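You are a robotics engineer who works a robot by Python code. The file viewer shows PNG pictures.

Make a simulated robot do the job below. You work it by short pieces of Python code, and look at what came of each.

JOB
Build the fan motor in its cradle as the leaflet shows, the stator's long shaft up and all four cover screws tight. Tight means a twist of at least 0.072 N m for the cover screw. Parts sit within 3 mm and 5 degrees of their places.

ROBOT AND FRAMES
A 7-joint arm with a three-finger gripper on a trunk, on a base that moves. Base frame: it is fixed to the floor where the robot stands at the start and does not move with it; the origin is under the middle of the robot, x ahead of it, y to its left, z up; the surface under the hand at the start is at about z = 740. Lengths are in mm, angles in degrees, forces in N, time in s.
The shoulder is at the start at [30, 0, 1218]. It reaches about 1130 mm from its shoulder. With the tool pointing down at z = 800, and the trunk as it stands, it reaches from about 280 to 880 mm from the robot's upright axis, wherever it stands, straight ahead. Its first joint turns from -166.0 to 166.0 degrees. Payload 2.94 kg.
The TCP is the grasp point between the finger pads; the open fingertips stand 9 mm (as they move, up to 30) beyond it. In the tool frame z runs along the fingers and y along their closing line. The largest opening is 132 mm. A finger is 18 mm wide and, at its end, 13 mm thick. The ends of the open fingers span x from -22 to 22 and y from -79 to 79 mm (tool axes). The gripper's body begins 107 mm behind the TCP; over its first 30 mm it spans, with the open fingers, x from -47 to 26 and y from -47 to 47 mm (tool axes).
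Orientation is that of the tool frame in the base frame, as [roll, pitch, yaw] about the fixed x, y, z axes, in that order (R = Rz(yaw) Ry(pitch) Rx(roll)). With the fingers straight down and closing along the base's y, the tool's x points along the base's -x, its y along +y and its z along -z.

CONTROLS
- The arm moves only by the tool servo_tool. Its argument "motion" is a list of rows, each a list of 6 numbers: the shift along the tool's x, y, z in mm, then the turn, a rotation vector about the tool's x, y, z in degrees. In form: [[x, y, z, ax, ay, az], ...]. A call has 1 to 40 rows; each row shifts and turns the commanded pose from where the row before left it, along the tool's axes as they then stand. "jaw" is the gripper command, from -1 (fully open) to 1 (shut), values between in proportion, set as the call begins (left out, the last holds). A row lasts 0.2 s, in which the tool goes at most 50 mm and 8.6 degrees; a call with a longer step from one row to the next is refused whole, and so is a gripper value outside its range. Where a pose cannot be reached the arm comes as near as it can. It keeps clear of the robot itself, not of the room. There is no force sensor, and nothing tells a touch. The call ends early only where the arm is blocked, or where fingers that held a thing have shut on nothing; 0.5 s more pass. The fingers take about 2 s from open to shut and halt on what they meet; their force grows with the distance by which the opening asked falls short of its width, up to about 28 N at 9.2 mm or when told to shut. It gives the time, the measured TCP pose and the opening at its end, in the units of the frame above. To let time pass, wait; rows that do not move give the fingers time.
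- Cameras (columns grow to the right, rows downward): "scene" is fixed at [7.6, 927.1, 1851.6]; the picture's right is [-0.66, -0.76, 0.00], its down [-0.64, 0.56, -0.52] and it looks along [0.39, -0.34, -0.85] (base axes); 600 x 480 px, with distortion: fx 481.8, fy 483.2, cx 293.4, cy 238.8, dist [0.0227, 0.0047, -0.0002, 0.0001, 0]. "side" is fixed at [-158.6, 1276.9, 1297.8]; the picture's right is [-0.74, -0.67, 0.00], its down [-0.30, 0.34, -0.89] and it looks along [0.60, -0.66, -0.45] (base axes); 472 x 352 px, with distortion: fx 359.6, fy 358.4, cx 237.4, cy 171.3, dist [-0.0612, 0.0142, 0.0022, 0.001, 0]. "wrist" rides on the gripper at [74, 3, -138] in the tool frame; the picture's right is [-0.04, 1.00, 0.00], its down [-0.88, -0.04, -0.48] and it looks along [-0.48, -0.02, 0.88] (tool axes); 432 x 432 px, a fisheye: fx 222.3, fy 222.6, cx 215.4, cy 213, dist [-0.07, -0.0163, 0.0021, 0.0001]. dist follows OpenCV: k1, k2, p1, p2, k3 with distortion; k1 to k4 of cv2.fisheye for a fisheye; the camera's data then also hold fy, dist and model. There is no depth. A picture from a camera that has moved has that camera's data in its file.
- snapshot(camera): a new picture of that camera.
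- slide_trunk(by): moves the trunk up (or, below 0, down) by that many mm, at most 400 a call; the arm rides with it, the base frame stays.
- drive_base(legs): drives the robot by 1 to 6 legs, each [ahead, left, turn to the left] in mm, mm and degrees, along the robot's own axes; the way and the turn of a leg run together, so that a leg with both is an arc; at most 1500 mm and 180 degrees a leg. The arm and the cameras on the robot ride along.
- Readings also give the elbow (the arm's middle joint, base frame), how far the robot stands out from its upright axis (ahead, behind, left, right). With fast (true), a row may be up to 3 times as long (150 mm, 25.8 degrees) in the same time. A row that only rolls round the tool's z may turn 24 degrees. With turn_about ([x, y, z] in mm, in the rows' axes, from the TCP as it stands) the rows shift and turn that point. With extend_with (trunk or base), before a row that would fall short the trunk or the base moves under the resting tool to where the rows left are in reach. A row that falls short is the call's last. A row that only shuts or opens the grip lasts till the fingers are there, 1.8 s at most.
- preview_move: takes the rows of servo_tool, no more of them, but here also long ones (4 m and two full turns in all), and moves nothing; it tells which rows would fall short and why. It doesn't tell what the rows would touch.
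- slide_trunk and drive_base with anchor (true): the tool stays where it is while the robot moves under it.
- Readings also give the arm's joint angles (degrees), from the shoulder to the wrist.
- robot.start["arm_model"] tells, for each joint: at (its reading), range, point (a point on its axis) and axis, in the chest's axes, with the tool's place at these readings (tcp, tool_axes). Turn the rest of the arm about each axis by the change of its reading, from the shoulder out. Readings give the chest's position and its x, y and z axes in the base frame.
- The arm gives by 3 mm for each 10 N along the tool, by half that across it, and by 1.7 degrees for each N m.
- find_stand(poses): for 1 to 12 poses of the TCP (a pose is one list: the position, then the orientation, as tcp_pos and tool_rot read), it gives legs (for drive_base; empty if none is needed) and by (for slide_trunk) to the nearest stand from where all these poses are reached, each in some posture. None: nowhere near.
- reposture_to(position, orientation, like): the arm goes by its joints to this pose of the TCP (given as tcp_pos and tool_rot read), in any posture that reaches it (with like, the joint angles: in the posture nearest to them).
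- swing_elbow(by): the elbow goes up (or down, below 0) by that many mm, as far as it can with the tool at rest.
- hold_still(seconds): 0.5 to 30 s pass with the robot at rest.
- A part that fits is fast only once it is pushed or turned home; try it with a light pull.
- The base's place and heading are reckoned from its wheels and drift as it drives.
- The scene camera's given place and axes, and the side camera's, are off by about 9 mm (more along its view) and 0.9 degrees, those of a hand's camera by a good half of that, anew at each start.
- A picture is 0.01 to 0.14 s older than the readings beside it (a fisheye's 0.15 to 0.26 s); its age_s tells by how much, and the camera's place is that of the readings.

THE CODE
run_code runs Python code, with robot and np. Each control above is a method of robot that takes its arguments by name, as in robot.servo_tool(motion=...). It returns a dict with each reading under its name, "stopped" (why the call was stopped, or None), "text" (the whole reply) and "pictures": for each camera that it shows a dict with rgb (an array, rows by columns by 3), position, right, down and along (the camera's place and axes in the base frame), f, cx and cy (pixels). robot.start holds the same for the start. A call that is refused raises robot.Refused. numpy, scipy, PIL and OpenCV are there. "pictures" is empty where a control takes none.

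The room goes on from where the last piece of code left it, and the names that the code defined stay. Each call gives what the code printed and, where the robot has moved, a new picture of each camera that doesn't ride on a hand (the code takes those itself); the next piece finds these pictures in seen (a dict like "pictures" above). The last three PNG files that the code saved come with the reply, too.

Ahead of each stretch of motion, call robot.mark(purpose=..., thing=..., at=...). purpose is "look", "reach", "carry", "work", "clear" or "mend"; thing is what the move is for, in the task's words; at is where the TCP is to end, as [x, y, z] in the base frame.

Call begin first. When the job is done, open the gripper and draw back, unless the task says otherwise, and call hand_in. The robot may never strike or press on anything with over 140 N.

Request:
begin()

```text
The code runs in /workdir/runs/start0.
t: 0.0
tcp_pos: [330.3, 326.2, 1029.1]
tool_rot: [-179.9, -0.1, 180.0]
gripper_width: 131.9
joint angles: [-47.4, 1.3, 31.1, 111.4, 0.0, 36.1, 47.4]
elbow: [137.3, 118.5, 1608.9]
trunk travel left (down, up): [-282.0, 258.0]
robot x, y, heading: [0.5, 1.2, -0.2]
stands out: [395.0, 270.0, 415.0, 270.0]
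chest position: [2.3, 4.5, 1218.2]
chest axes: [[1.0, 0.0, -0.0026], [0.0, 1.0, -0.0032], [0.0026, 0.0032, 1.0]]
at 0 s; pictures: scene, side
```

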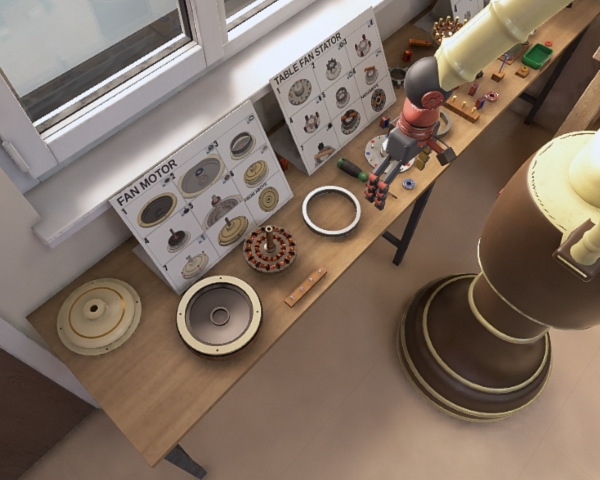

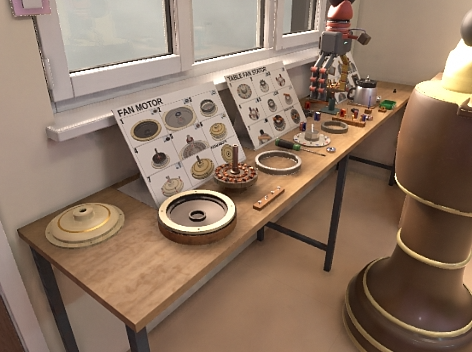

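```python
import cv2, json
from PIL import Image
print({k:v for k,v in robot.start.items() if k not in('pictures','text')})
def save(rgb,name,box=None,s=1):
    if box: rgb=rgb[box[1]:box[3],box[0]:box[2]]
    im=cv2.resize(rgb,None,fx=s,fy=s,interpolation=cv2.INTER_CUBIC)
    Image.fromarray(im).save(name)
P=robot.start['pictures']
print(P.keys(), {k:v for k,v in P['scene'].items() if k!='rgb'})
save(P['scene']['rgb'],'a.png',(100,90,310,300),5)
save(P['scene']['rgb'],'b.png',(160,120,440,370),4)
w=robot.snapshot(camera='wrist'); print(w['text']);print({k:v for k,v in w['pictures']['wrist'].items() if k!='rgb'})
save(w['pictures']['wrist']['rgb'],'c.png',None,2)
```

```text
{'stopped': None, 't': 0.0, 'tcp_pos': [330.3, 326.2, 1029.1], 'tool_rot': [-179.9, -0.1, 180.0], 'gripper_width': 131.9, 'joint angles': [-47.4, 1.3, 31.1, 111.4, 0.0, 36.1, 47.4], 'elbow': [137.3, 118.5, 1608.9], 'trunk travel left (down, up)': [-282.0, 258.0], 'robot x, y, heading': [0.5, 1.2, -0.2], 'stands out': [395.0, 270.0, 415.0, 270.0], 'chest position': [2.3, 4.5, 1218.2], 'chest axes': [[1.0, 0.0, -0.0026], [0.0, 1.0, -0.0032], [0.0026, 0.0032, 1.0]], 'arm_model': {'at': [-47.43, 1.33, 31.11, 111.35, 0.04, 36.05, 47.4], 'range': [[-164.0, 164.0], [-84.0, 118.0], [-26.0, 95.0], [2.0, 147.0], [-164.0, 164.0], [-115.0, 115.0], [-172.0, 172.0]], 'point': [[27.3, -3.3, -176.9], [26.8, -3.9, 1.1], [29.7, -0.8, 224.7], [134.2, 112.8, 391.8], [209.9, 195.3, 310.2], [322.6, 318.1, 84.4], [322.9, 318.5, 14.4]], 'axis': [[0.0026, 0.0032, -1.0], [-0.7365, 0.6765, 0.0003], [-0.7365, 0.6765, 0.0003], [-0.7365, 0.6765, 0.0003], [0.4017, 0.4377, -0.8044], [-0.7361, 0.6769, 0.0007], [0.0042, 0.0055, -1.0]], 'slides': [False, False, False, False, False, False, False], 'tcp': [323.8, 319.6, -183.6], 'tool_axes':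 [[-1.0, -0.0001, -0.0042], [-0.0001, 1.0, 0.0055], [0.0042, 0.0055, -1.0]]}}
dict_keys(['scene', 'wrist', 'side']) {'position': array([   7.6,  927.1, 1851.6]), 'right': array([-0.6557, -0.755 ,  0.    ]), 'down': array([-0.6448,  0.56  , -0.5202]), 'along': array([ 0.3927, -0.3411, -0.854 ]), 'f': 481.8, 'cx': 293.4, 'cy': 238.8, 'fy': 483.2, 'dist': array([ 0.0227,  0.0047, -0.0002,  0.0001,  0.    ]), 'model': 'radial', 'age_s': 0.052}
taken
{'position': array([ 255.2,  328.6, 1165.6]), 'right': array([0.0423, 0.9991, 0.0014]), 'down': array([ 0.88  , -0.0378,  0.4735]), 'along': array([ 0.4731, -0.0188, -0.8808]), 'f': 222.3, 'cx': 215.4, 'cy': 213.0, 'fy': 222.6, 'dist': array([-0.07  , -0.0163,  0.0021,  0.0001]), 'model': 'fisheye', 'age_s': 0.242}
at 0 s; pictures: a.png, b.png, c.png
```

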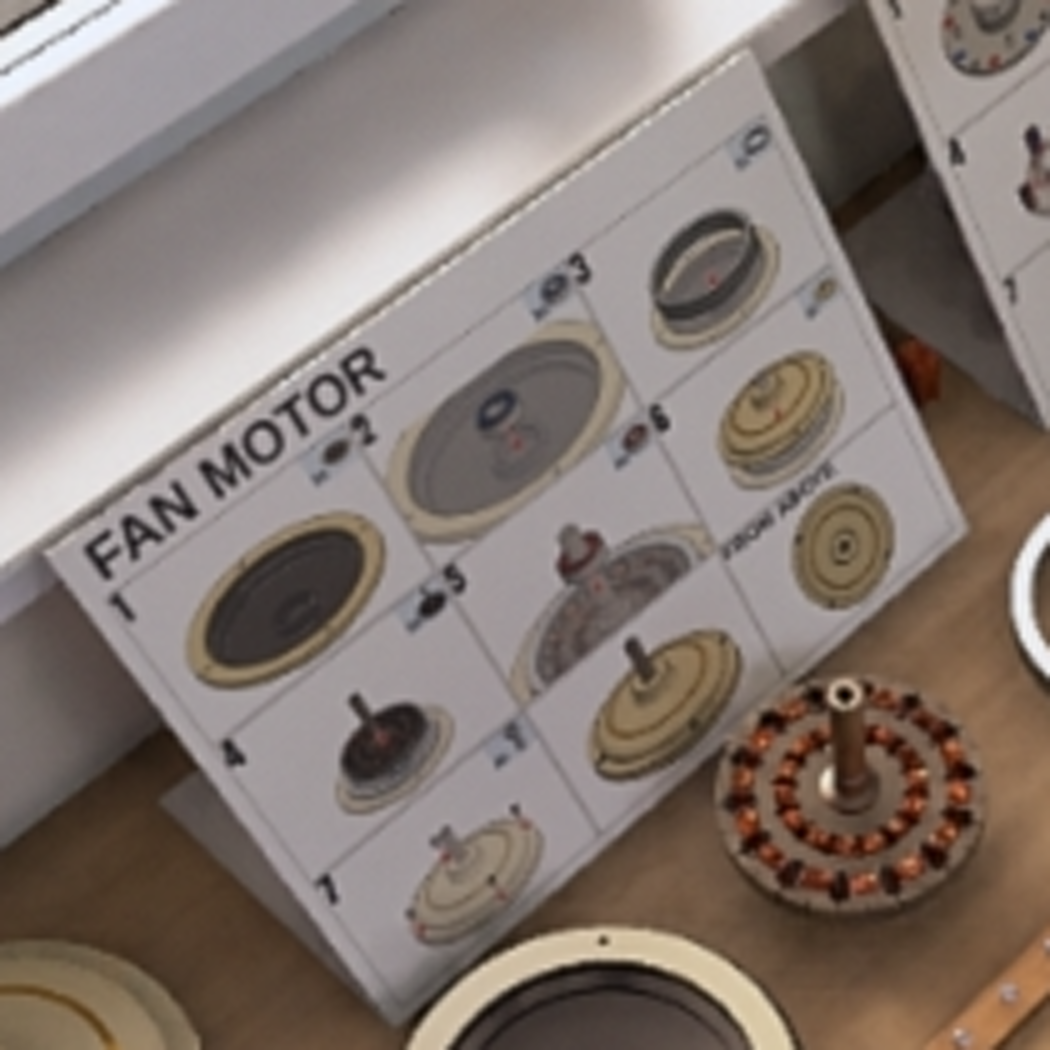

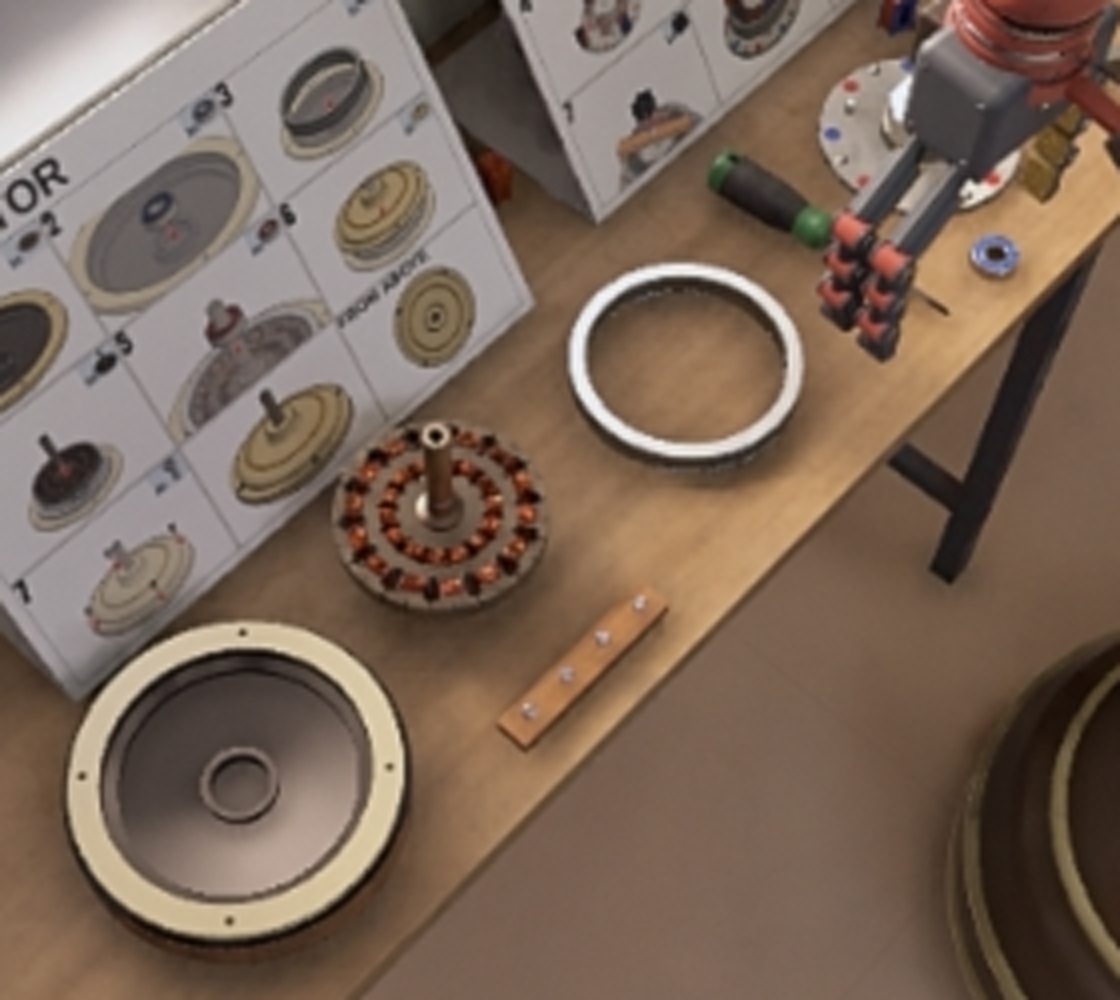

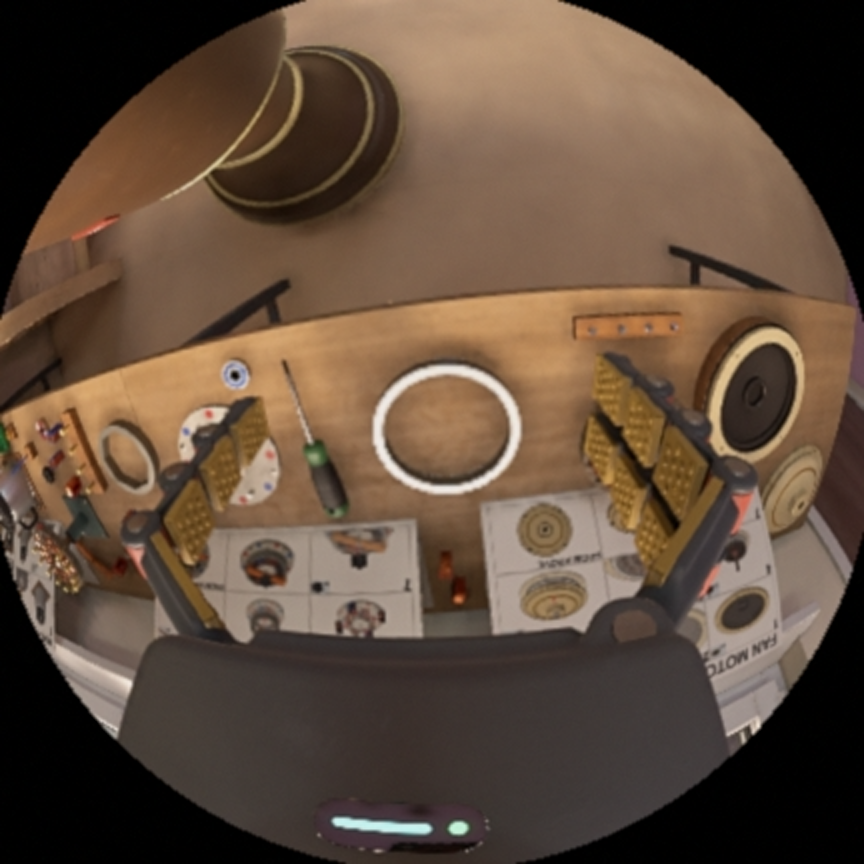

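```python
def snap(cam,n=1):
    acc=[];
    for i in range(n):
        p=robot.snapshot(camera=cam)['pictures'][cam]; acc.append(p['rgb'].astype(float))
    p=dict(p); p['std']=np.std(acc,0).mean(); p['rgb']=np.clip(np.mean(acc,0)+.5,0,255).astype(np.uint8); return p
S0=snap('scene',6);D0=snap('side',6);W0=snap('wrist',6)
print(S0['std'],D0['std'],W0['std'])
save(S0['rgb'],'a.png',(340,0,600,210),5)
save(D0['rgb'],'b.png',(240,50,420,190),7)
save(W0['rgb'],'c.png',(0,150,200,330),6)
```

```text
0.6634213259856485 0.69702215197 5.163761633320323
at 0 s; pictures: a.png, b.png, c.png
```

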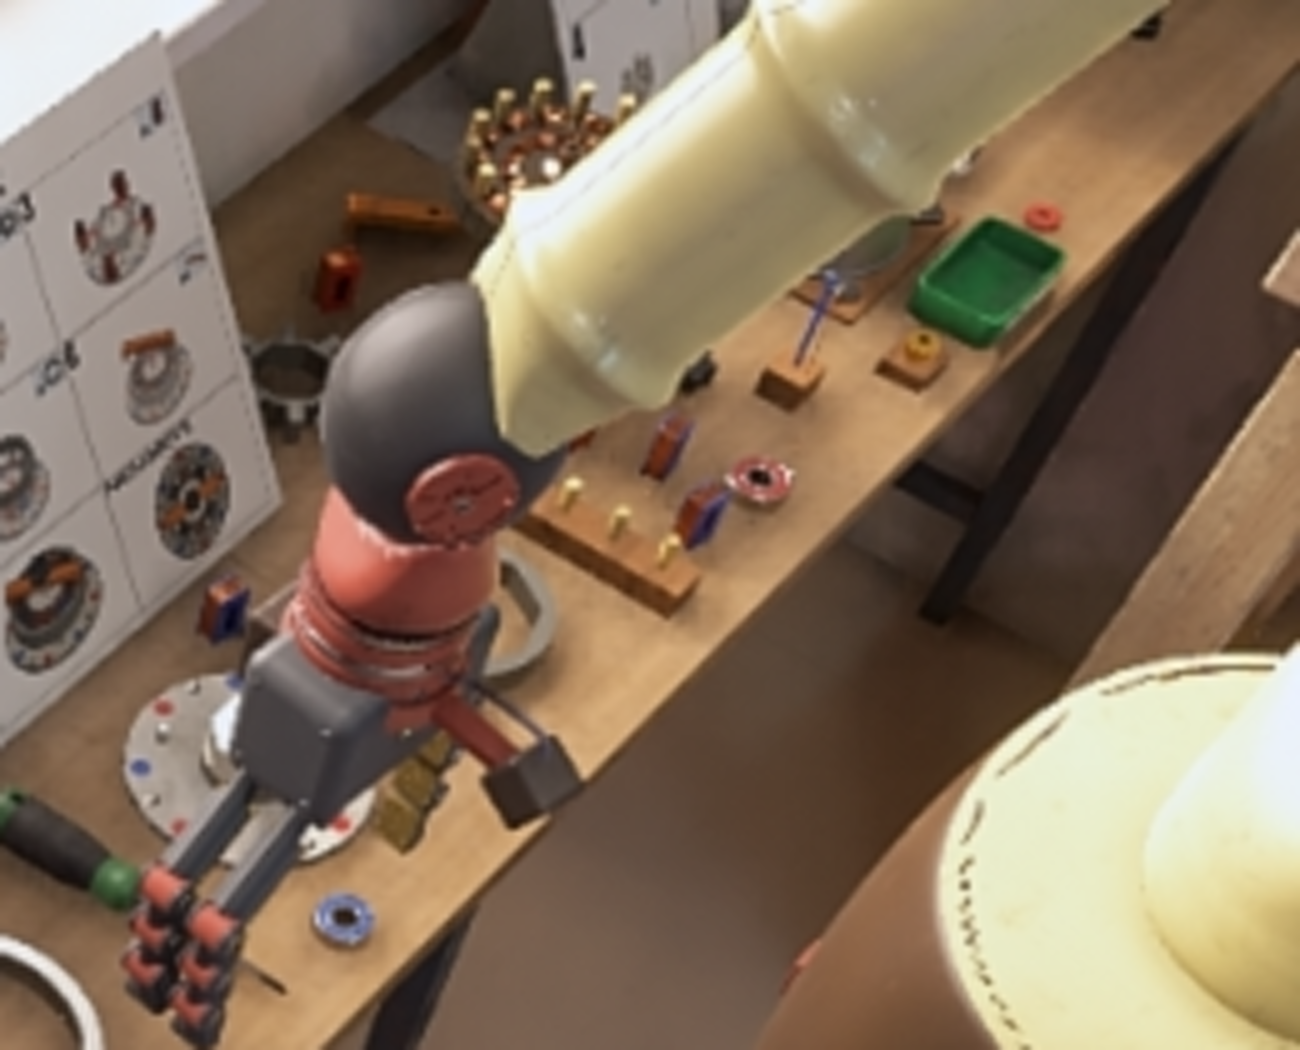

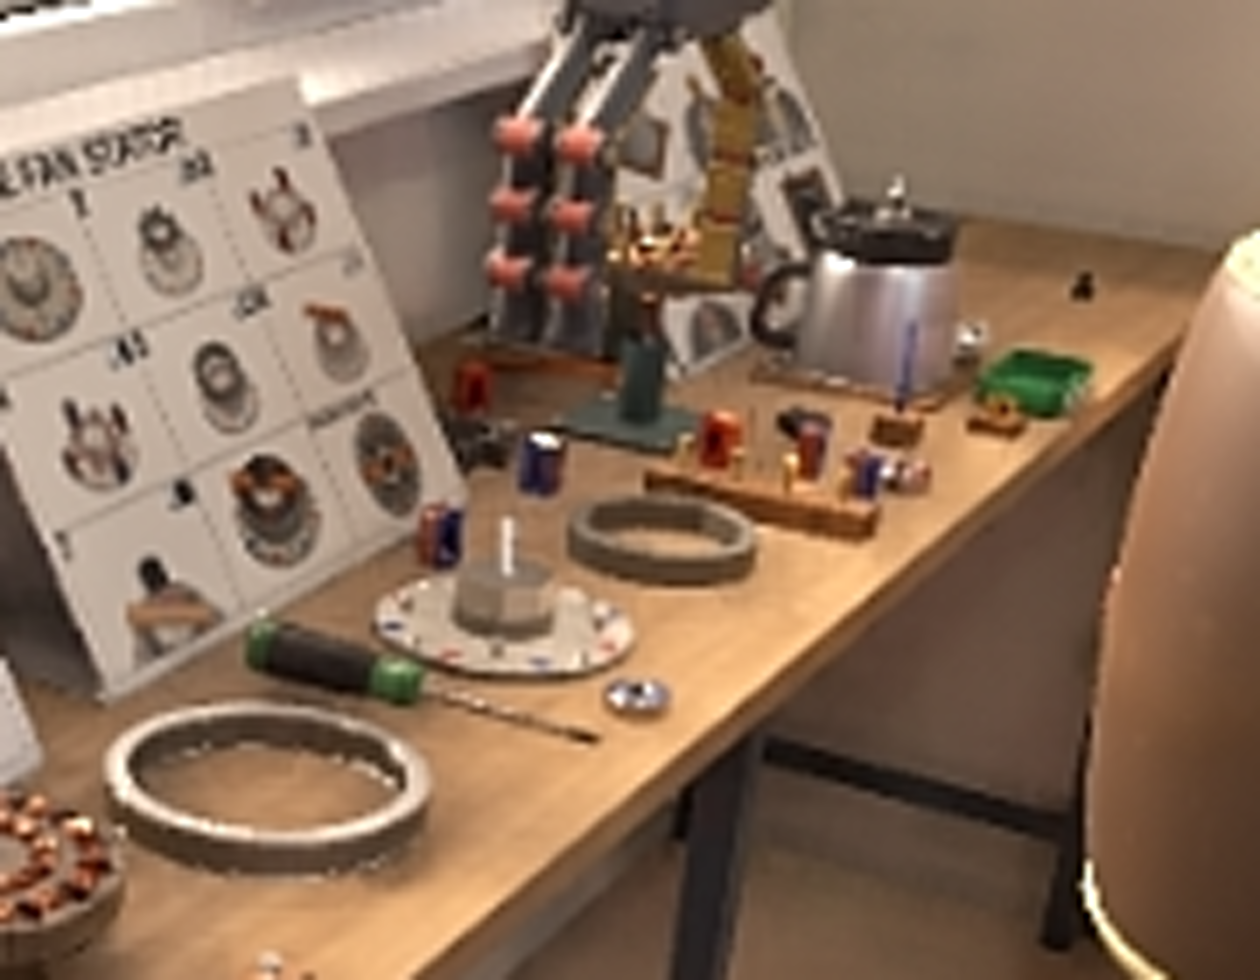

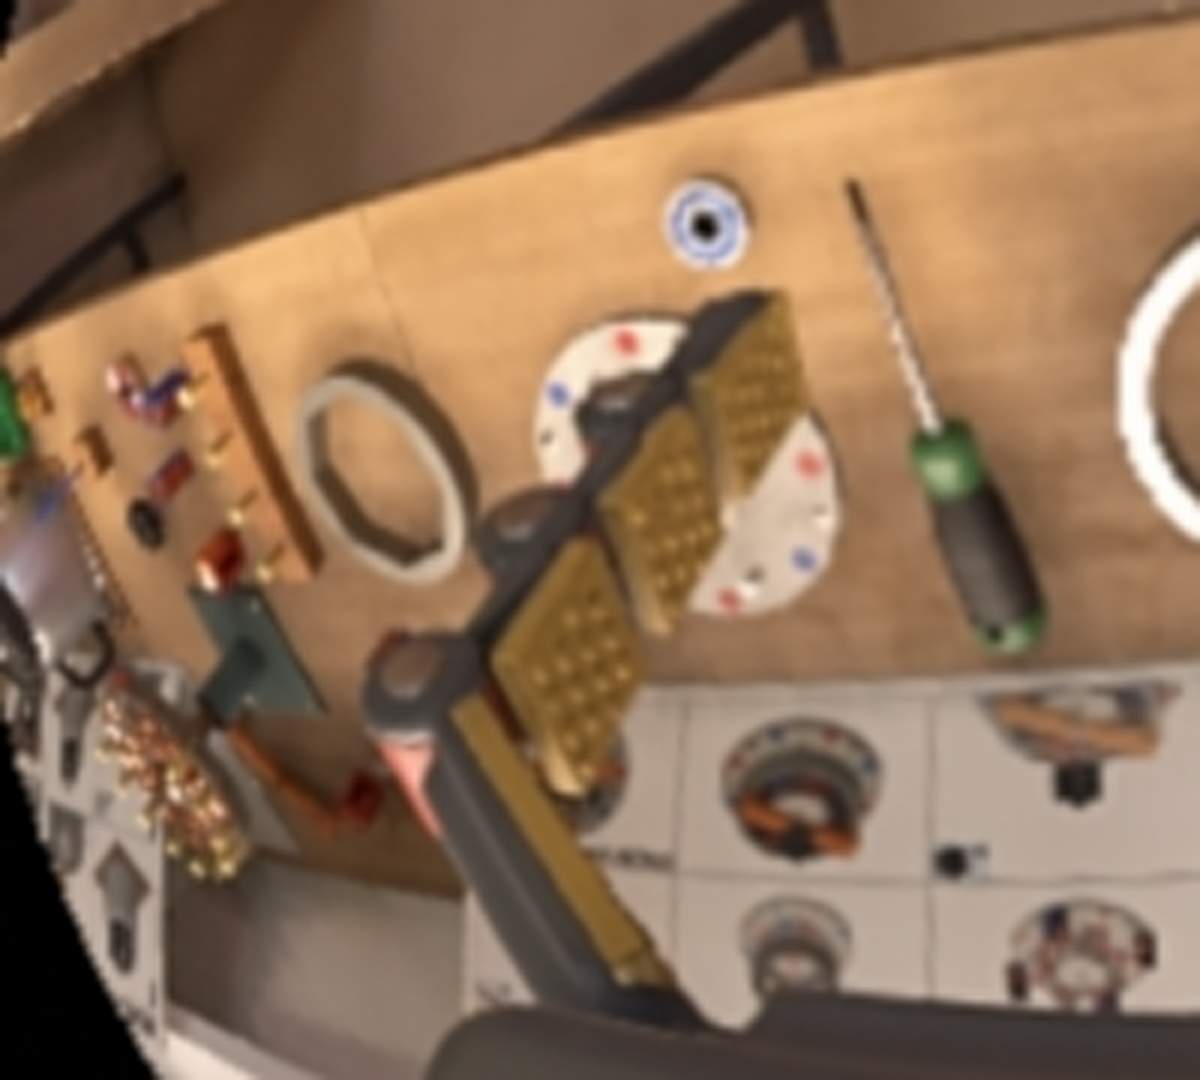

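```python
from scipy.spatial.transform import Rotation as Ro
from scipy.optimize import least_squares
np.set_printoptions(precision=2,suppress=True,linewidth=160)
def camR(p):
    M=np.array([p['right'],p['down'],p['along']],float).T
    u,s,vt=np.linalg.svd(M); return u@vt
def proj(p,X):
    X=np.asarray(X,float); sh=X.shape[:-1]; X=X.reshape(-1,3)
    c=(X-p['position'])@camR(p); d=p['dist']
    if p['model']=='fisheye':
        r=np.hypot(c[:,0],c[:,1]); th=np.arctan2(r,c[:,2])
        td=th*(1+d[0]*th**2+d[1]*th**4+d[2]*th**6+d[3]*th**8); k=td/np.maximum(r,1e-9)
        x=c[:,0]*k;y=c[:,1]*k
    else:
        a=c[:,0]/c[:,2];b=c[:,1]/c[:,2];r2=a*a+b*b;k=1+d[0]*r2+d[1]*r2**2+d[4]*r2**3
        x=a*k+2*d[2]*a*b+d[3]*(r2+2*a*a); y=b*k+d[2]*(r2+2*b*b)+2*d[3]*a*b
    return np.stack([p['f']*x+p['cx'],p['fy']*y+p['cy']],-1).reshape(sh+(2,))
def ray(p,uv):
    uv=np.asarray(uv,float); sh=uv.shape[:-1]; uv=uv.reshape(-1,2)
    x=(uv[:,0]-p['cx'])/p['f'];y=(uv[:,1]-p['cy'])/p['fy'];d=p['dist']
    if p['model']=='fisheye':
        td=np.hypot(x,y);th=td.copy()
        for i in range(30):
            th=th-(th*(1+d[0]*th**2+d[1]*th**4+d[2]*th**6+d[3]*th**8)-td)/(1+3*d[0]*th**2+5*d[1]*th**4+7*d[2]*th**6+9*d[3]*th**8)
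        k=np.sin(th)/np.maximum(td,1e-9); c=np.stack([x*k,y*k,np.cos(th)],-1)
    else:
        K=np.array([[p['f'],0,p['cx']],[0,p['fy'],p['cy']],[0,0,1]])
        n=cv2.undistortPoints(uv.reshape(-1,1,2),K,np.array(d)).reshape(-1,2)
        c=np.c_[n,np.ones(len(n))]; c/=np.linalg.norm(c,axis=1)[:,None]
    return (c@camR(p).T).reshape(sh+(3,))
def onz(p,uv,z):
    r=ray(p,uv); return p['position']+r*((z-p['position'][2])/r[...,2])[...,None]
def tri(obs):
    A=np.zeros((3,3));b=np.zeros(3)
    for p,uv in obs:
        r=ray(p,uv);M=np.eye(3)-np.outer(r,r);A+=M;b+=M@p['position']
    X=np.linalg.solve(A,b); return X,[proj(p,X)-uv for p,uv in obs]
def zoom(p,name,box,s,pts=None,grid=10,lines=None,gain=1):
    rgb=p['rgb'] if isinstance(p,dict) else p
    x0,y0,x1,y1=[int(v) for v in box]
    M=np.array([[s,0,-(x0-.5)*s-.5],[0,s,-(y0-.5)*s-.5]],float)
    im=cv2.warpAffine(rgb,M,(int((x1-x0)*s),int((y1-y0)*s)),flags=cv2.INTER_CUBIC)
    if gain!=1: im=(255*(im/255.)**(1/gain)).astype(np.uint8)
    T=lambda q:(np.asarray(q,float)-[x0-.5,y0-.5])*s-.5
    if grid:
        for x in range(-(-x0//grid)*grid,x1,grid):
            u=int(T([x,0])[0]);cv2.line(im,(u,0),(u,8),(0,255,255),1);cv2.putText(im,str(x),(u-12,20),0,.38,(0,255,255),1)
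        for y in range(-(-y0//grid)*grid,y1,grid):
            v=int(T([0,y])[1]);cv2.line(im,(0,v),(8,v),(0,255,255),1);cv2.putText(im,str(y),(10,v+4),0,.38,(0,255,255),1)
    if pts is not None:
        for q in np.asarray(pts).reshape(-1,2):
            u=np.round(T(q)).astype(int);cv2.circle(im,tuple(int(a) for a in u),1,(0,255,0),-1)
    if name: Image.fromarray(im).save(name)
    return im
def ortho(p,name,xr,yr,z,s,grid=20,pts=None,gain=1):
    # picture: up=+x, left=+y
    xs=np.arange(xr[1],xr[0],-1/s);ys=np.arange(yr[1],yr[0],-1/s)
    X,Y=np.meshgrid(xs,ys,indexing='ij');uv=proj(p,np.stack([X,Y,0*X+z],-1)).astype(np.float32)
    im=cv2.remap(p['rgb'],uv[...,0],uv[...,1],cv2.INTER_CUBIC)
    if gain!=1: im=(255*(im/255.)**(1/gain)).astype(np.uint8)
    if grid:
        for x in range(int(-(-xr[0]//grid)*grid),int(xr[1]),grid):
            v=int((xr[1]-x)*s);cv2.putText(im,str(x),(2,v+4),0,.38,(0,255,255),1)
            for y in range(int(-(-yr[0]//grid)*grid),int(yr[1]),grid):
                u=int((yr[1]-y)*s);cv2.circle(im,(u,v),1,(0,255,255),-1);cv2.putText(im,str(y),(u-12,12),0,.38,(0,255,255),1)
    if pts is not None:
        for q in pts: cv2.circle(im,(int(round((yr[1]-q[1])*s)),int(round((xr[1]-q[0])*s))),1,(0,255,0),-1)
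    if name: Image.fromarray(im).save(name)
    return im
print('blue',tri([(S0,(408.3,183.0)),(D0,(330.6,148.6)),(W0,(117.1,187))]), onz(S0,(408.3,183),750),onz(W0,(117.1,187),750))
print('red',onz(S0,(491.7,95),750))
print('ring',onz(S0,(331.2,209.7),760),onz(W0,(223.3,214),760),onz(D0,(277.8,159.8),760))
print('house',onz(S0,(219,314.5),780))
print('cover',onz(S0,(96,308),780))
ortho(S0,'a.png',(200,700),(-450,1150),745,1,50)
zoom(D0,'b.png',(30,130,310,270),5)
zoom(D0,'c.png',(105,75,255,215),8)
```

```text
blue (array([417.96, 115.96, 757.64]), [array([5.87, 2.95]), array([-0.86,  0.1 ]), array([2.63, 6.53])]) [438.99 114.98 750.  ] [405.17 108.8  750.  ]
red [ 503.52 -355.83  750.  ]
ring [511.96 351.2  760.  ] [476.12 336.24 760.  ] [502.   333.08 760.  ]
house [457.77 770.18 780.  ]
cover [663.65 981.13 780.  ]
at 0 s; pictures: a.png, b.png, c.png
```

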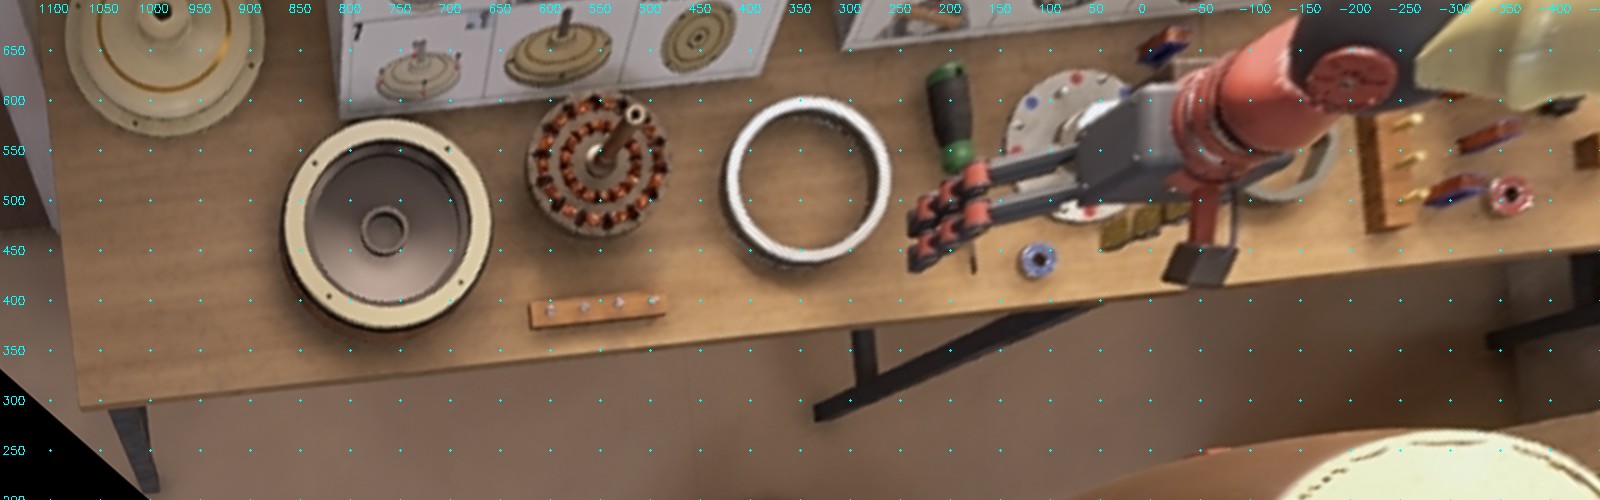

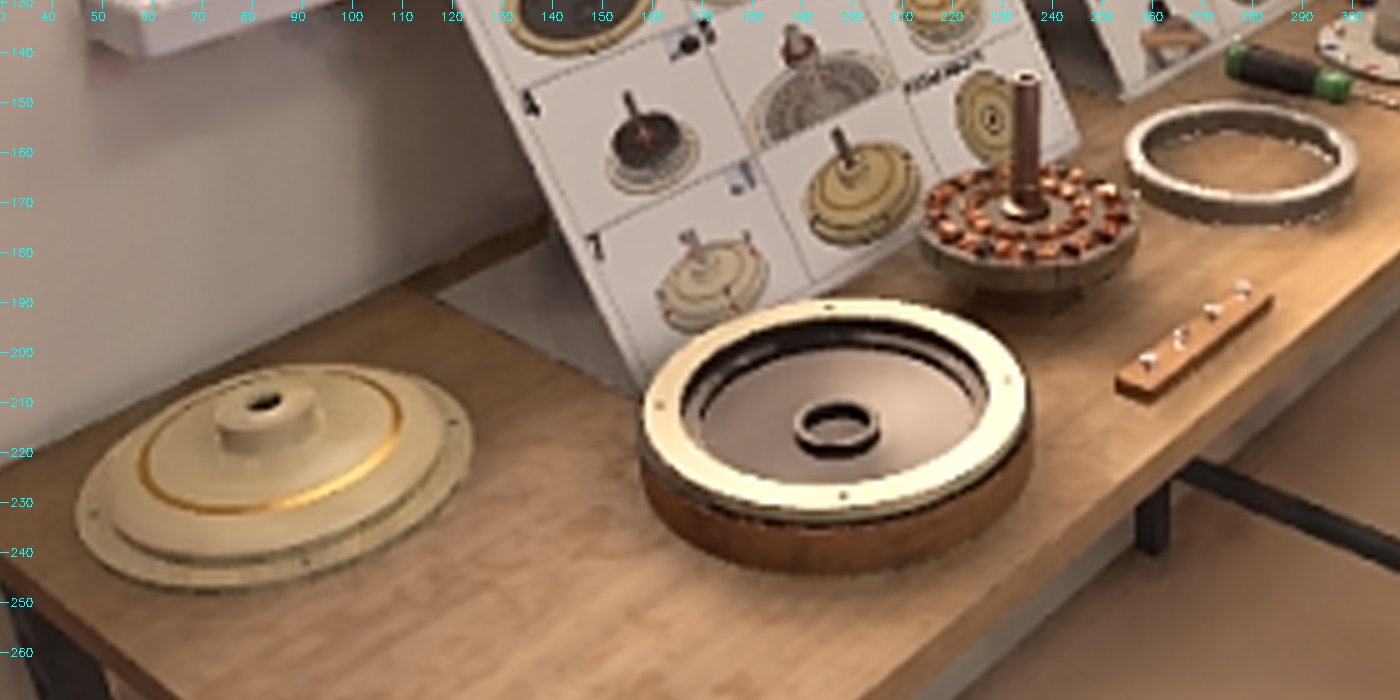

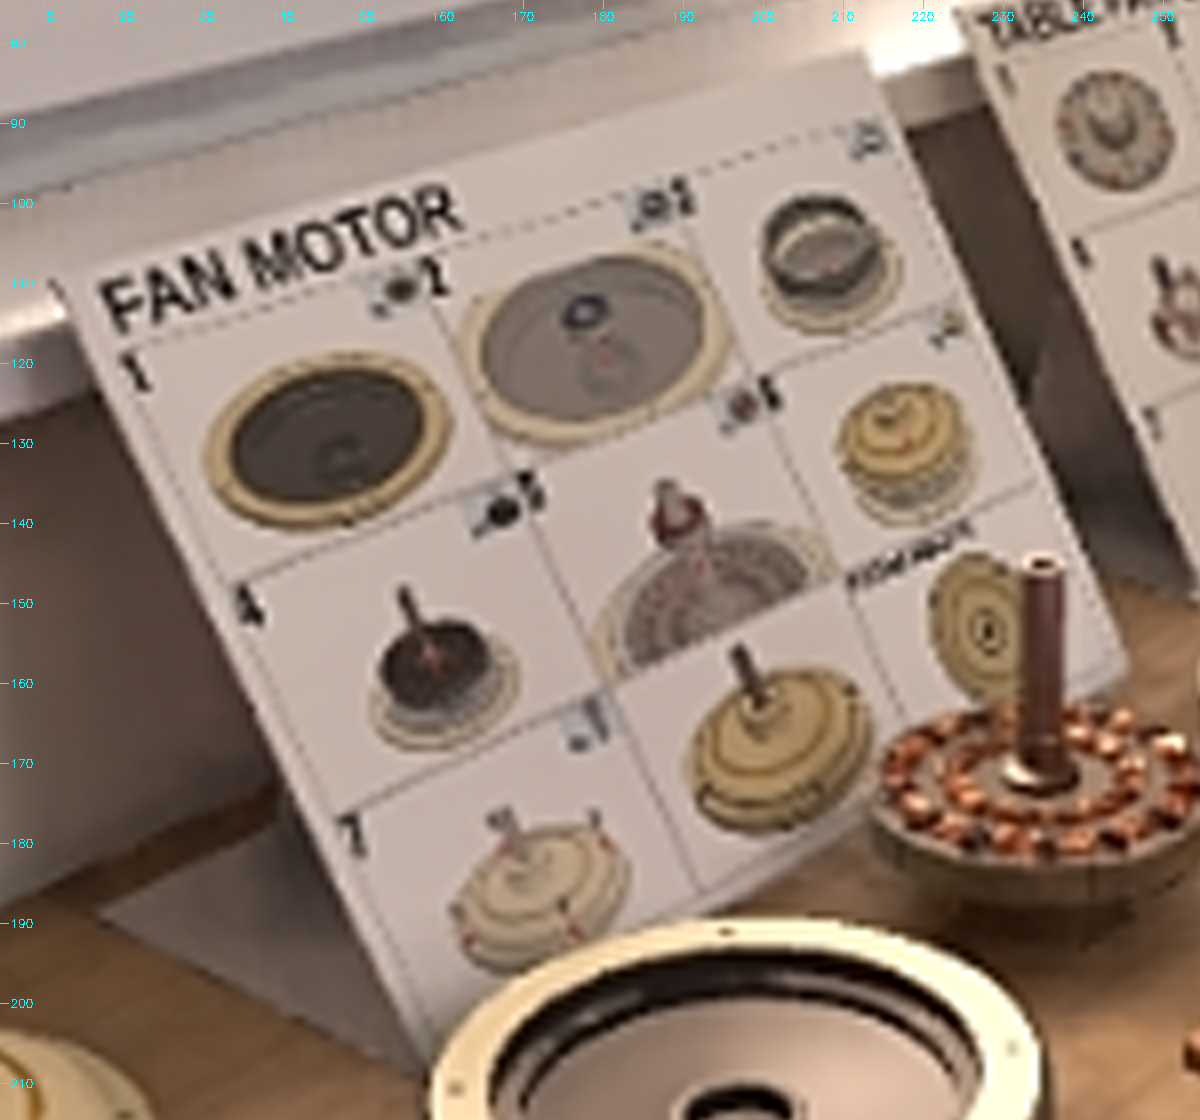

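```python
W0=snap('wrist',12)
zoom(W0,'a.png',(230,130,432,290),7)
zoom(S0,'b.png',(20,200,340,480),4.5)
zoom(W0,'c.png',(80,150,280,290),7)
```

```text
at 0 s; pictures: a.png, b.png, c.png
```

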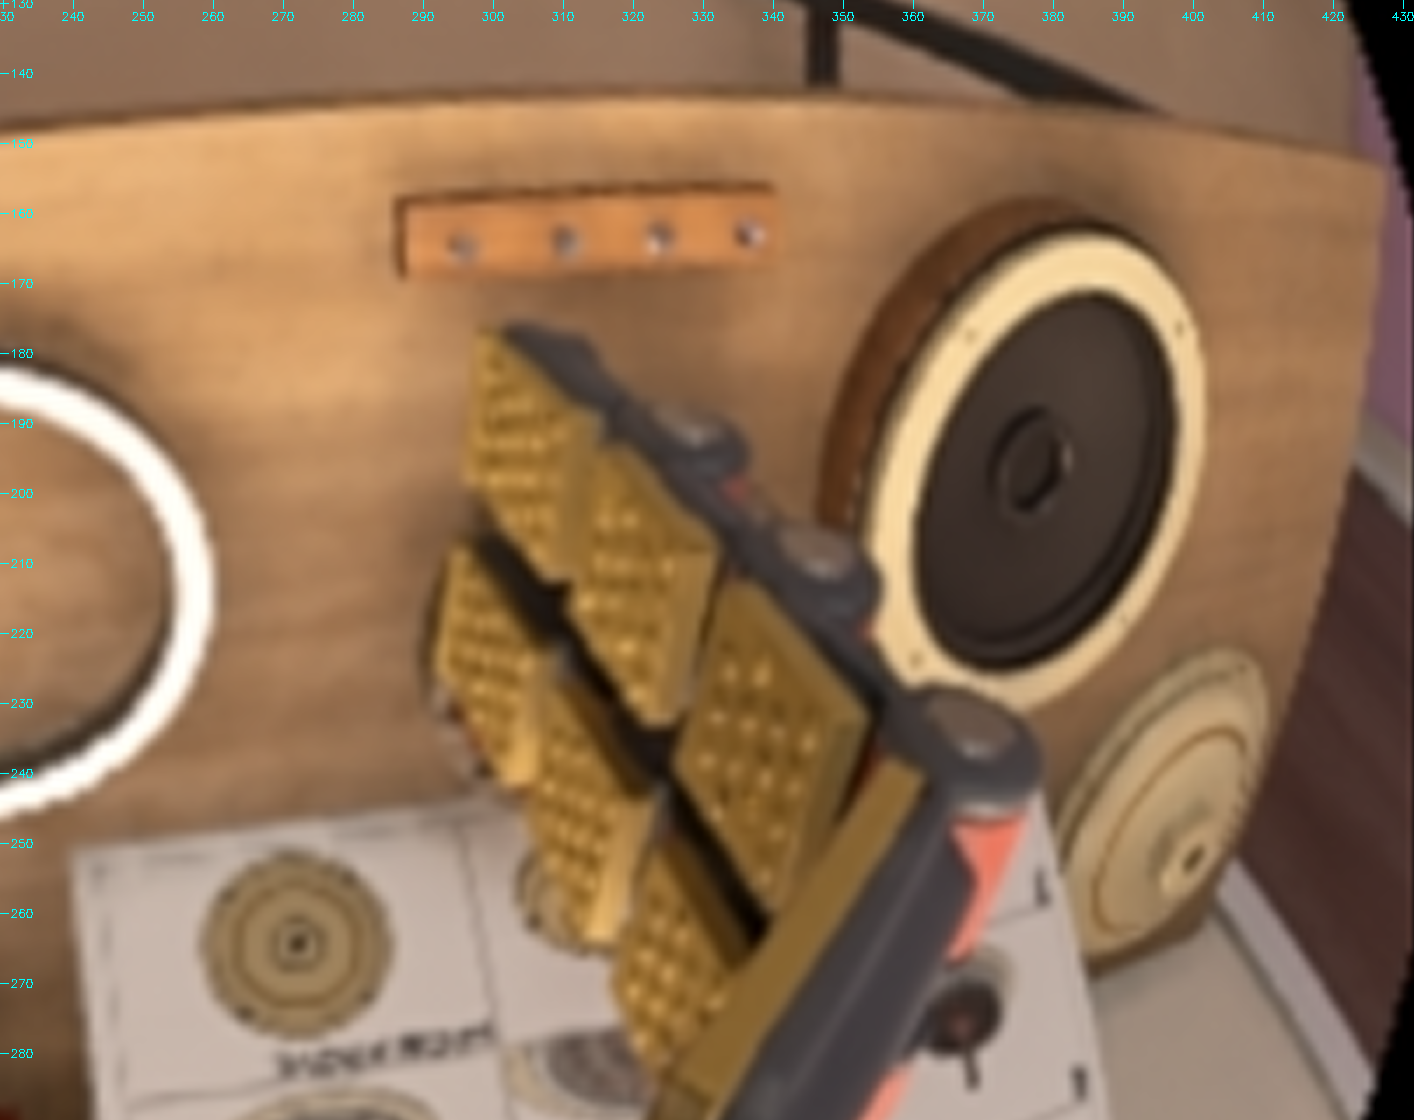

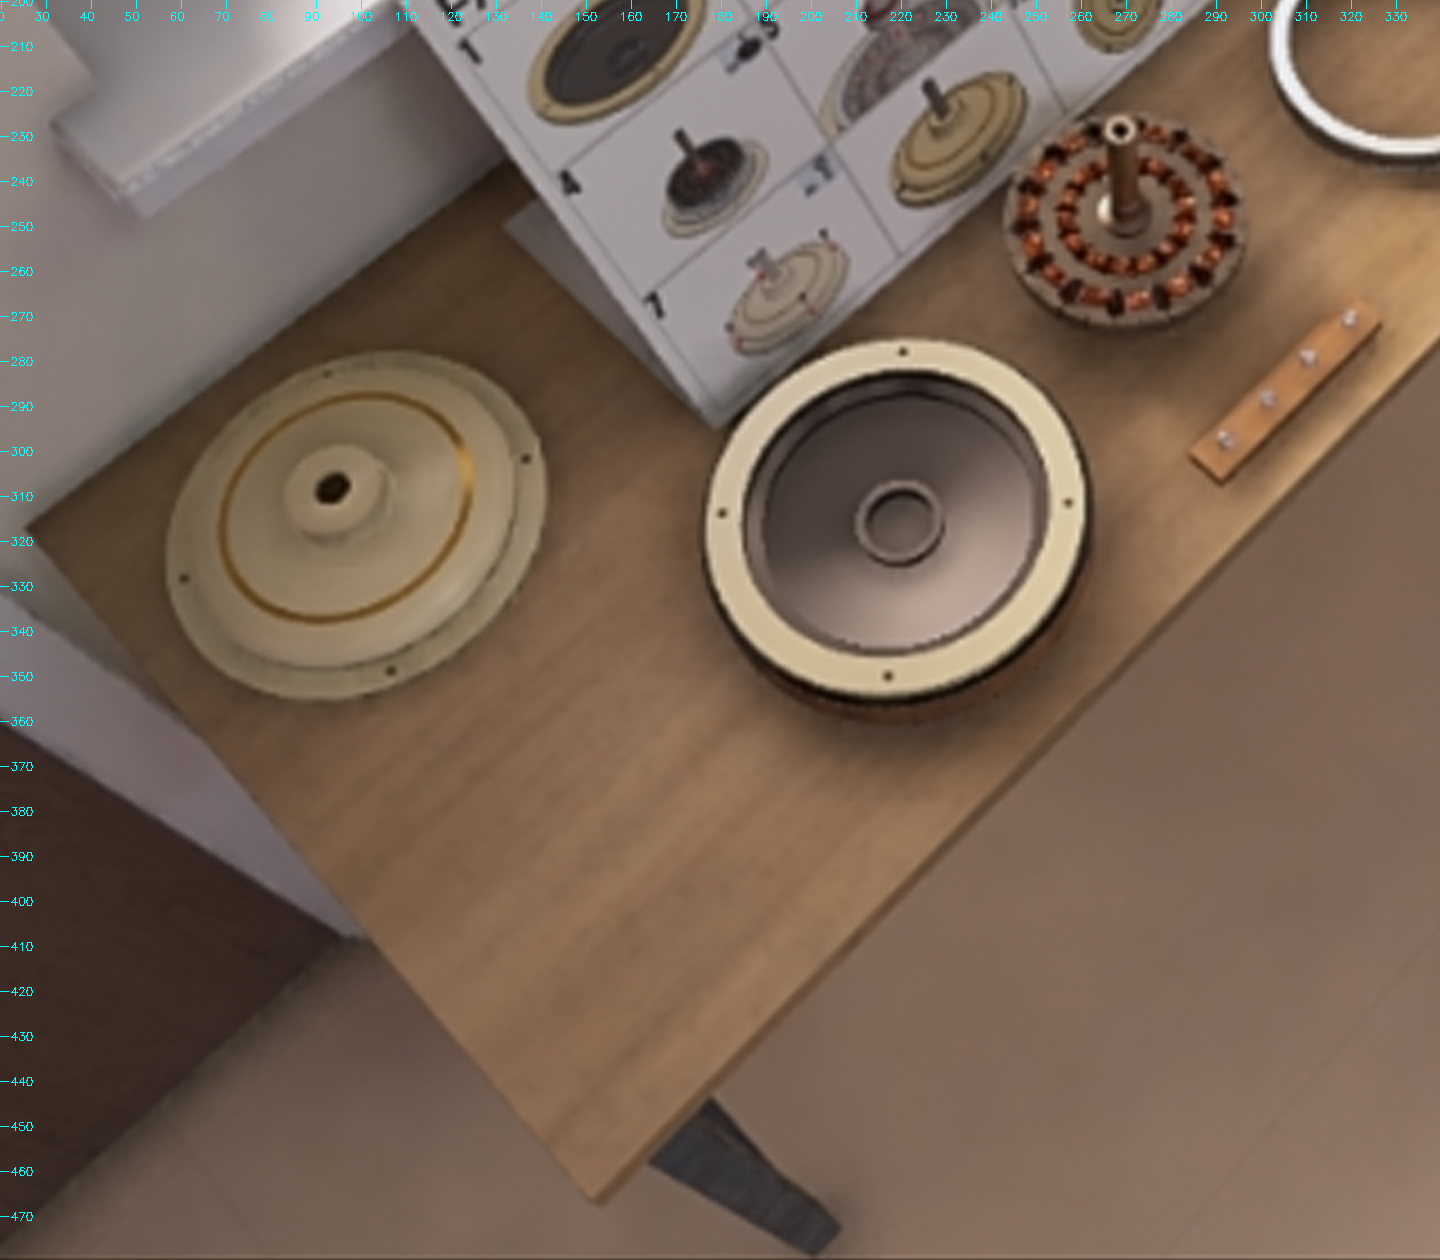

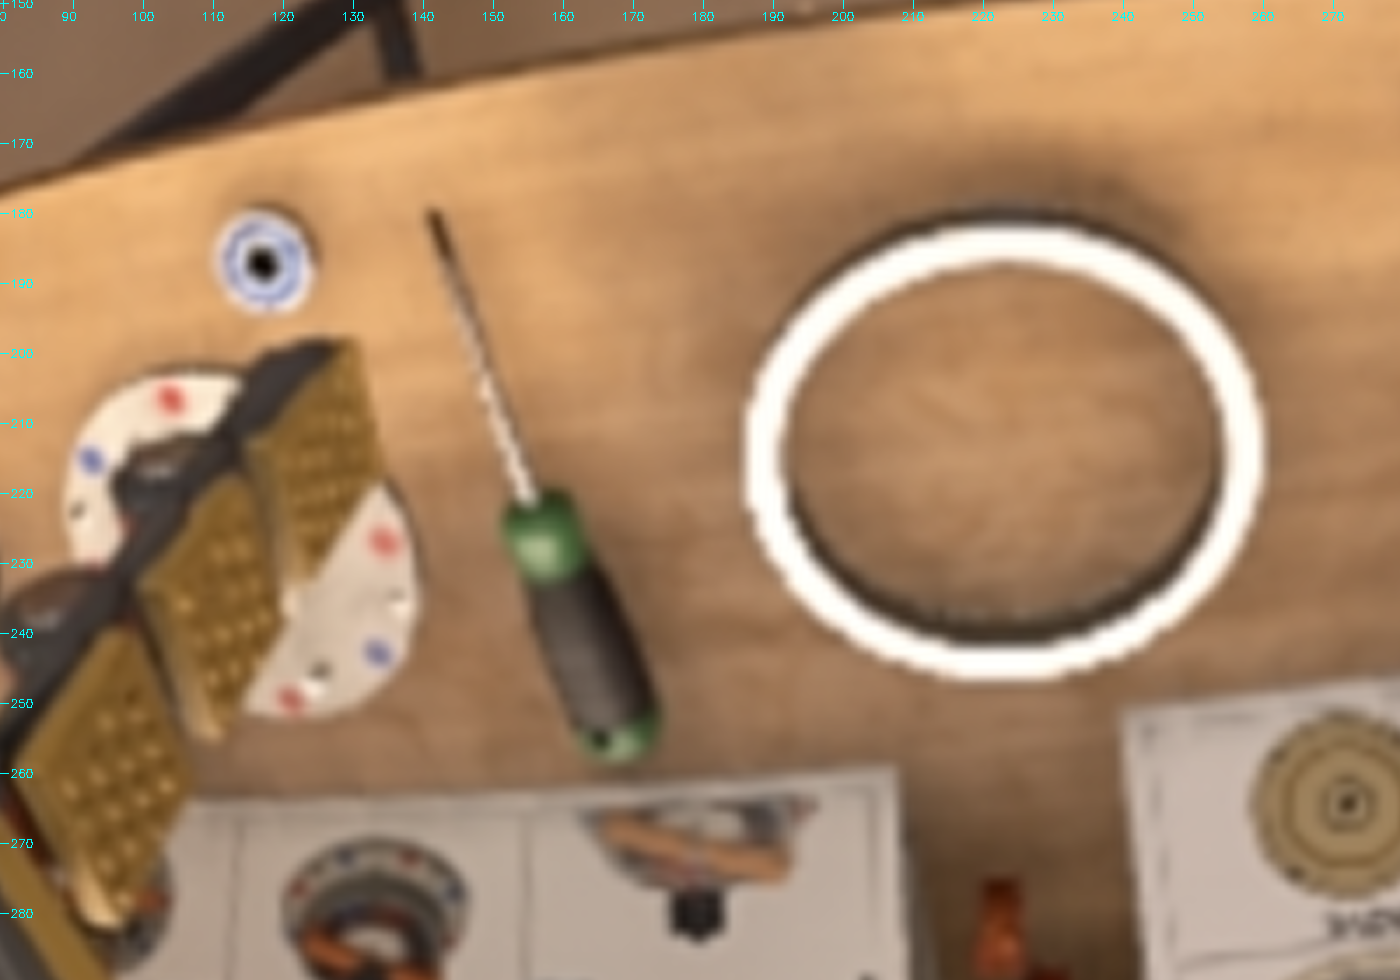

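```python
def Z(x0,y0,s): return lambda u,v:np.array([x0-.5+(u+.5)/s,y0-.5+(v+.5)/s])
wa=Z(230,130,7);sb=Z(20,200,4.5);wc=Z(80,150,7);db=Z(30,130,5);s2=Z(160,120,4);d2=Z(240,50,7);s3=Z(340,0,5);d3=Z(105,75,8);s4=Z(100,90,5)
OB={
'hA':dict(S=sb(903,351),D=db(829,307),W0=wa(916,659)),
'hB':dict(S=sb(722,513),D=db(660,405),W0=wa(1124,620)),
'hC':dict(S=sb(888,676),D=db(843,495),W0=wa(1180,328)),
'hD':dict(S=sb(1068,503),D=db(1008,380),W0=wa(970,335)),
'cov':dict(S=sb(333,488),D=db(264,401),W0=wa(1192,859)),
'c1':dict(S=sb(184,578),D=db(95,514)),
'c2':dict(S=sb(391,671),D=db(306,562)),
'c3':dict(S=sb(526,458),D=db(453,422)),
's1':dict(S=sb(1349,317),D=db(1243,289),W0=wa(462,246)),
's2':dict(S=sb(1308,357),D=db(1212,310),W0=wa(566,241)),
's3':dict(S=sb(1268,398),D=db(1181,334),W0=wa(661,237)),
's4':dict(S=sb(1226,439),D=db(1149,358),W0=wa(752,234)),
'blue':dict(S=s3(344,916),D=d2(637,690),W0=wc(264,263)),
'tip':dict(S=s3(286,992),D=d2(600,740),W0=wc(433,209)),
'L1':dict(S=s2(535,303),D=d3(1132,668),W0=wc(1121,711)),
'L2':dict(S=s2(597,224),D=d2(105,703),W0=wc(897,767)),
'Lc':dict(S=s4(843,545),D=d3(988,630),W0=wa(297,943)),
'shaft':dict(S=sb(1120,129),D=d3(1043,565)),
'red':dict(S=s3(761,476),D=d2(900,468)),
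'dotb':dict(S=s3(141,767),D=d2(393,625),W0=wc(378,653)),
'dotr':dict(S=s3(180,827),W0=wc(385,541)),
'dotr2':dict(S=s3(340,823),W0=wc(171,400),D=d2(614,648)),
'Lt1':dict(S=s4(45,550),D=d3(50,280)),
'Lt2':dict(S=s4(750,47),D=d3(866,45)),
'tc':dict(S=sb(592,1197),D=np.array([135.5,322.5])),
}
def adj(p,d):
    q=dict(p);R=camR(p);R2=R@Ro.from_rotvec(np.radians(d[3:6])).as_matrix()
    q['position']=p['position']+R@d[:3];q['right'],q['down'],q['along']=R2.T;return q
V=dict(S=S0,D=D0,W0=W0)
names=list(OB)
X0=np.array([tri([(V[k],uv) for k,uv in OB[n].items()])[0] for n in names])
def res(x):
    C={k:adj(V[k],x[6*i:6*i+6]) for i,k in enumerate(V)};X=dict(zip(names,x[18:].reshape(-1,3)));r=[]
    for n in names:
        for k,uv in OB[n].items(): r+=list((proj(C[k],X[n])-uv)/.35)
    r+=list(x[:18]/np.array([6,6,10,.6,.6,.6]*2+[3,3,4,.35,.35,.35]))
    r+=[(X['tc'][2]-740)/3,(X['L1'][2]-X['tc'][2]-1)/1.5,(X['L2'][2]-X['tc'][2]-1)/1.5]
    for a,b in [('hA','hB'),('hA','hC'),('hA','hD'),('c1','c2'),('c1','c3'),('s1','s2'),('s1','s3'),('s1','s4'),('red','blue')]: r.append((X[a][2]-X[b][2])/.7)
    return np.array(r)
o=least_squares(res,np.r_[np.zeros(18),X0.ravel()],loss='soft_l1')
print(o.cost,o.x[:18].reshape(3,6))
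XP=dict(zip(names,o.x[18:].reshape(-1,3)))
for n in names: print(n,XP[n])
dS,dD,dW=o.x[:18].reshape(3,6)
```

```text
14.885581666322249 [[ 2.76 -3.63  2.92 -0.4   0.87  0.62]
 [ 1.87  3.51  3.83 -0.2   0.17 -0.17]
 [ 1.39  1.26 -6.25 -0.89 -0.22 -0.27]]
hA [521.2  694.91 774.01]
hB [509.84 823.66 774.2 ]
hC [381.22 812.14 774.17]
hD [392.61 683.52 773.85]
cov [653.7  967.79 782.25]
c1 [ 684.42 1053.65  741.63]
c2 [567.2  998.85 741.79]
c3 [622.82 882.13 741.52]
s1 [379.54 488.34 753.46]
s2 [376.84 522.88 753.45]
s3 [373.59 556.78 753.46]
s4 [370.35 591.03 753.92]
blue [415.17 102.11 747.93]
tip [403.76 162.8  742.12]
L1 [605.81 374.82 739.6 ]
L2 [629.79 293.34 738.56]
Lc [621.69 452.64 779.45]
shaft [500.41 550.61 876.1 ]
red [ 471.7  -368.64  747.91]
dotb [571.32 105.66 744.08]
dotr [526.77 117.86 738.03]
dotr2 [463.83  48.35 743.25]
Lt1 [722.54 807.31 999.05]
Lt2 [ 754.64  388.82 1002.29]
tc [ 288.16 1059.07  738.13]
at 0 s; pictures: none, as the robot has not moved
```

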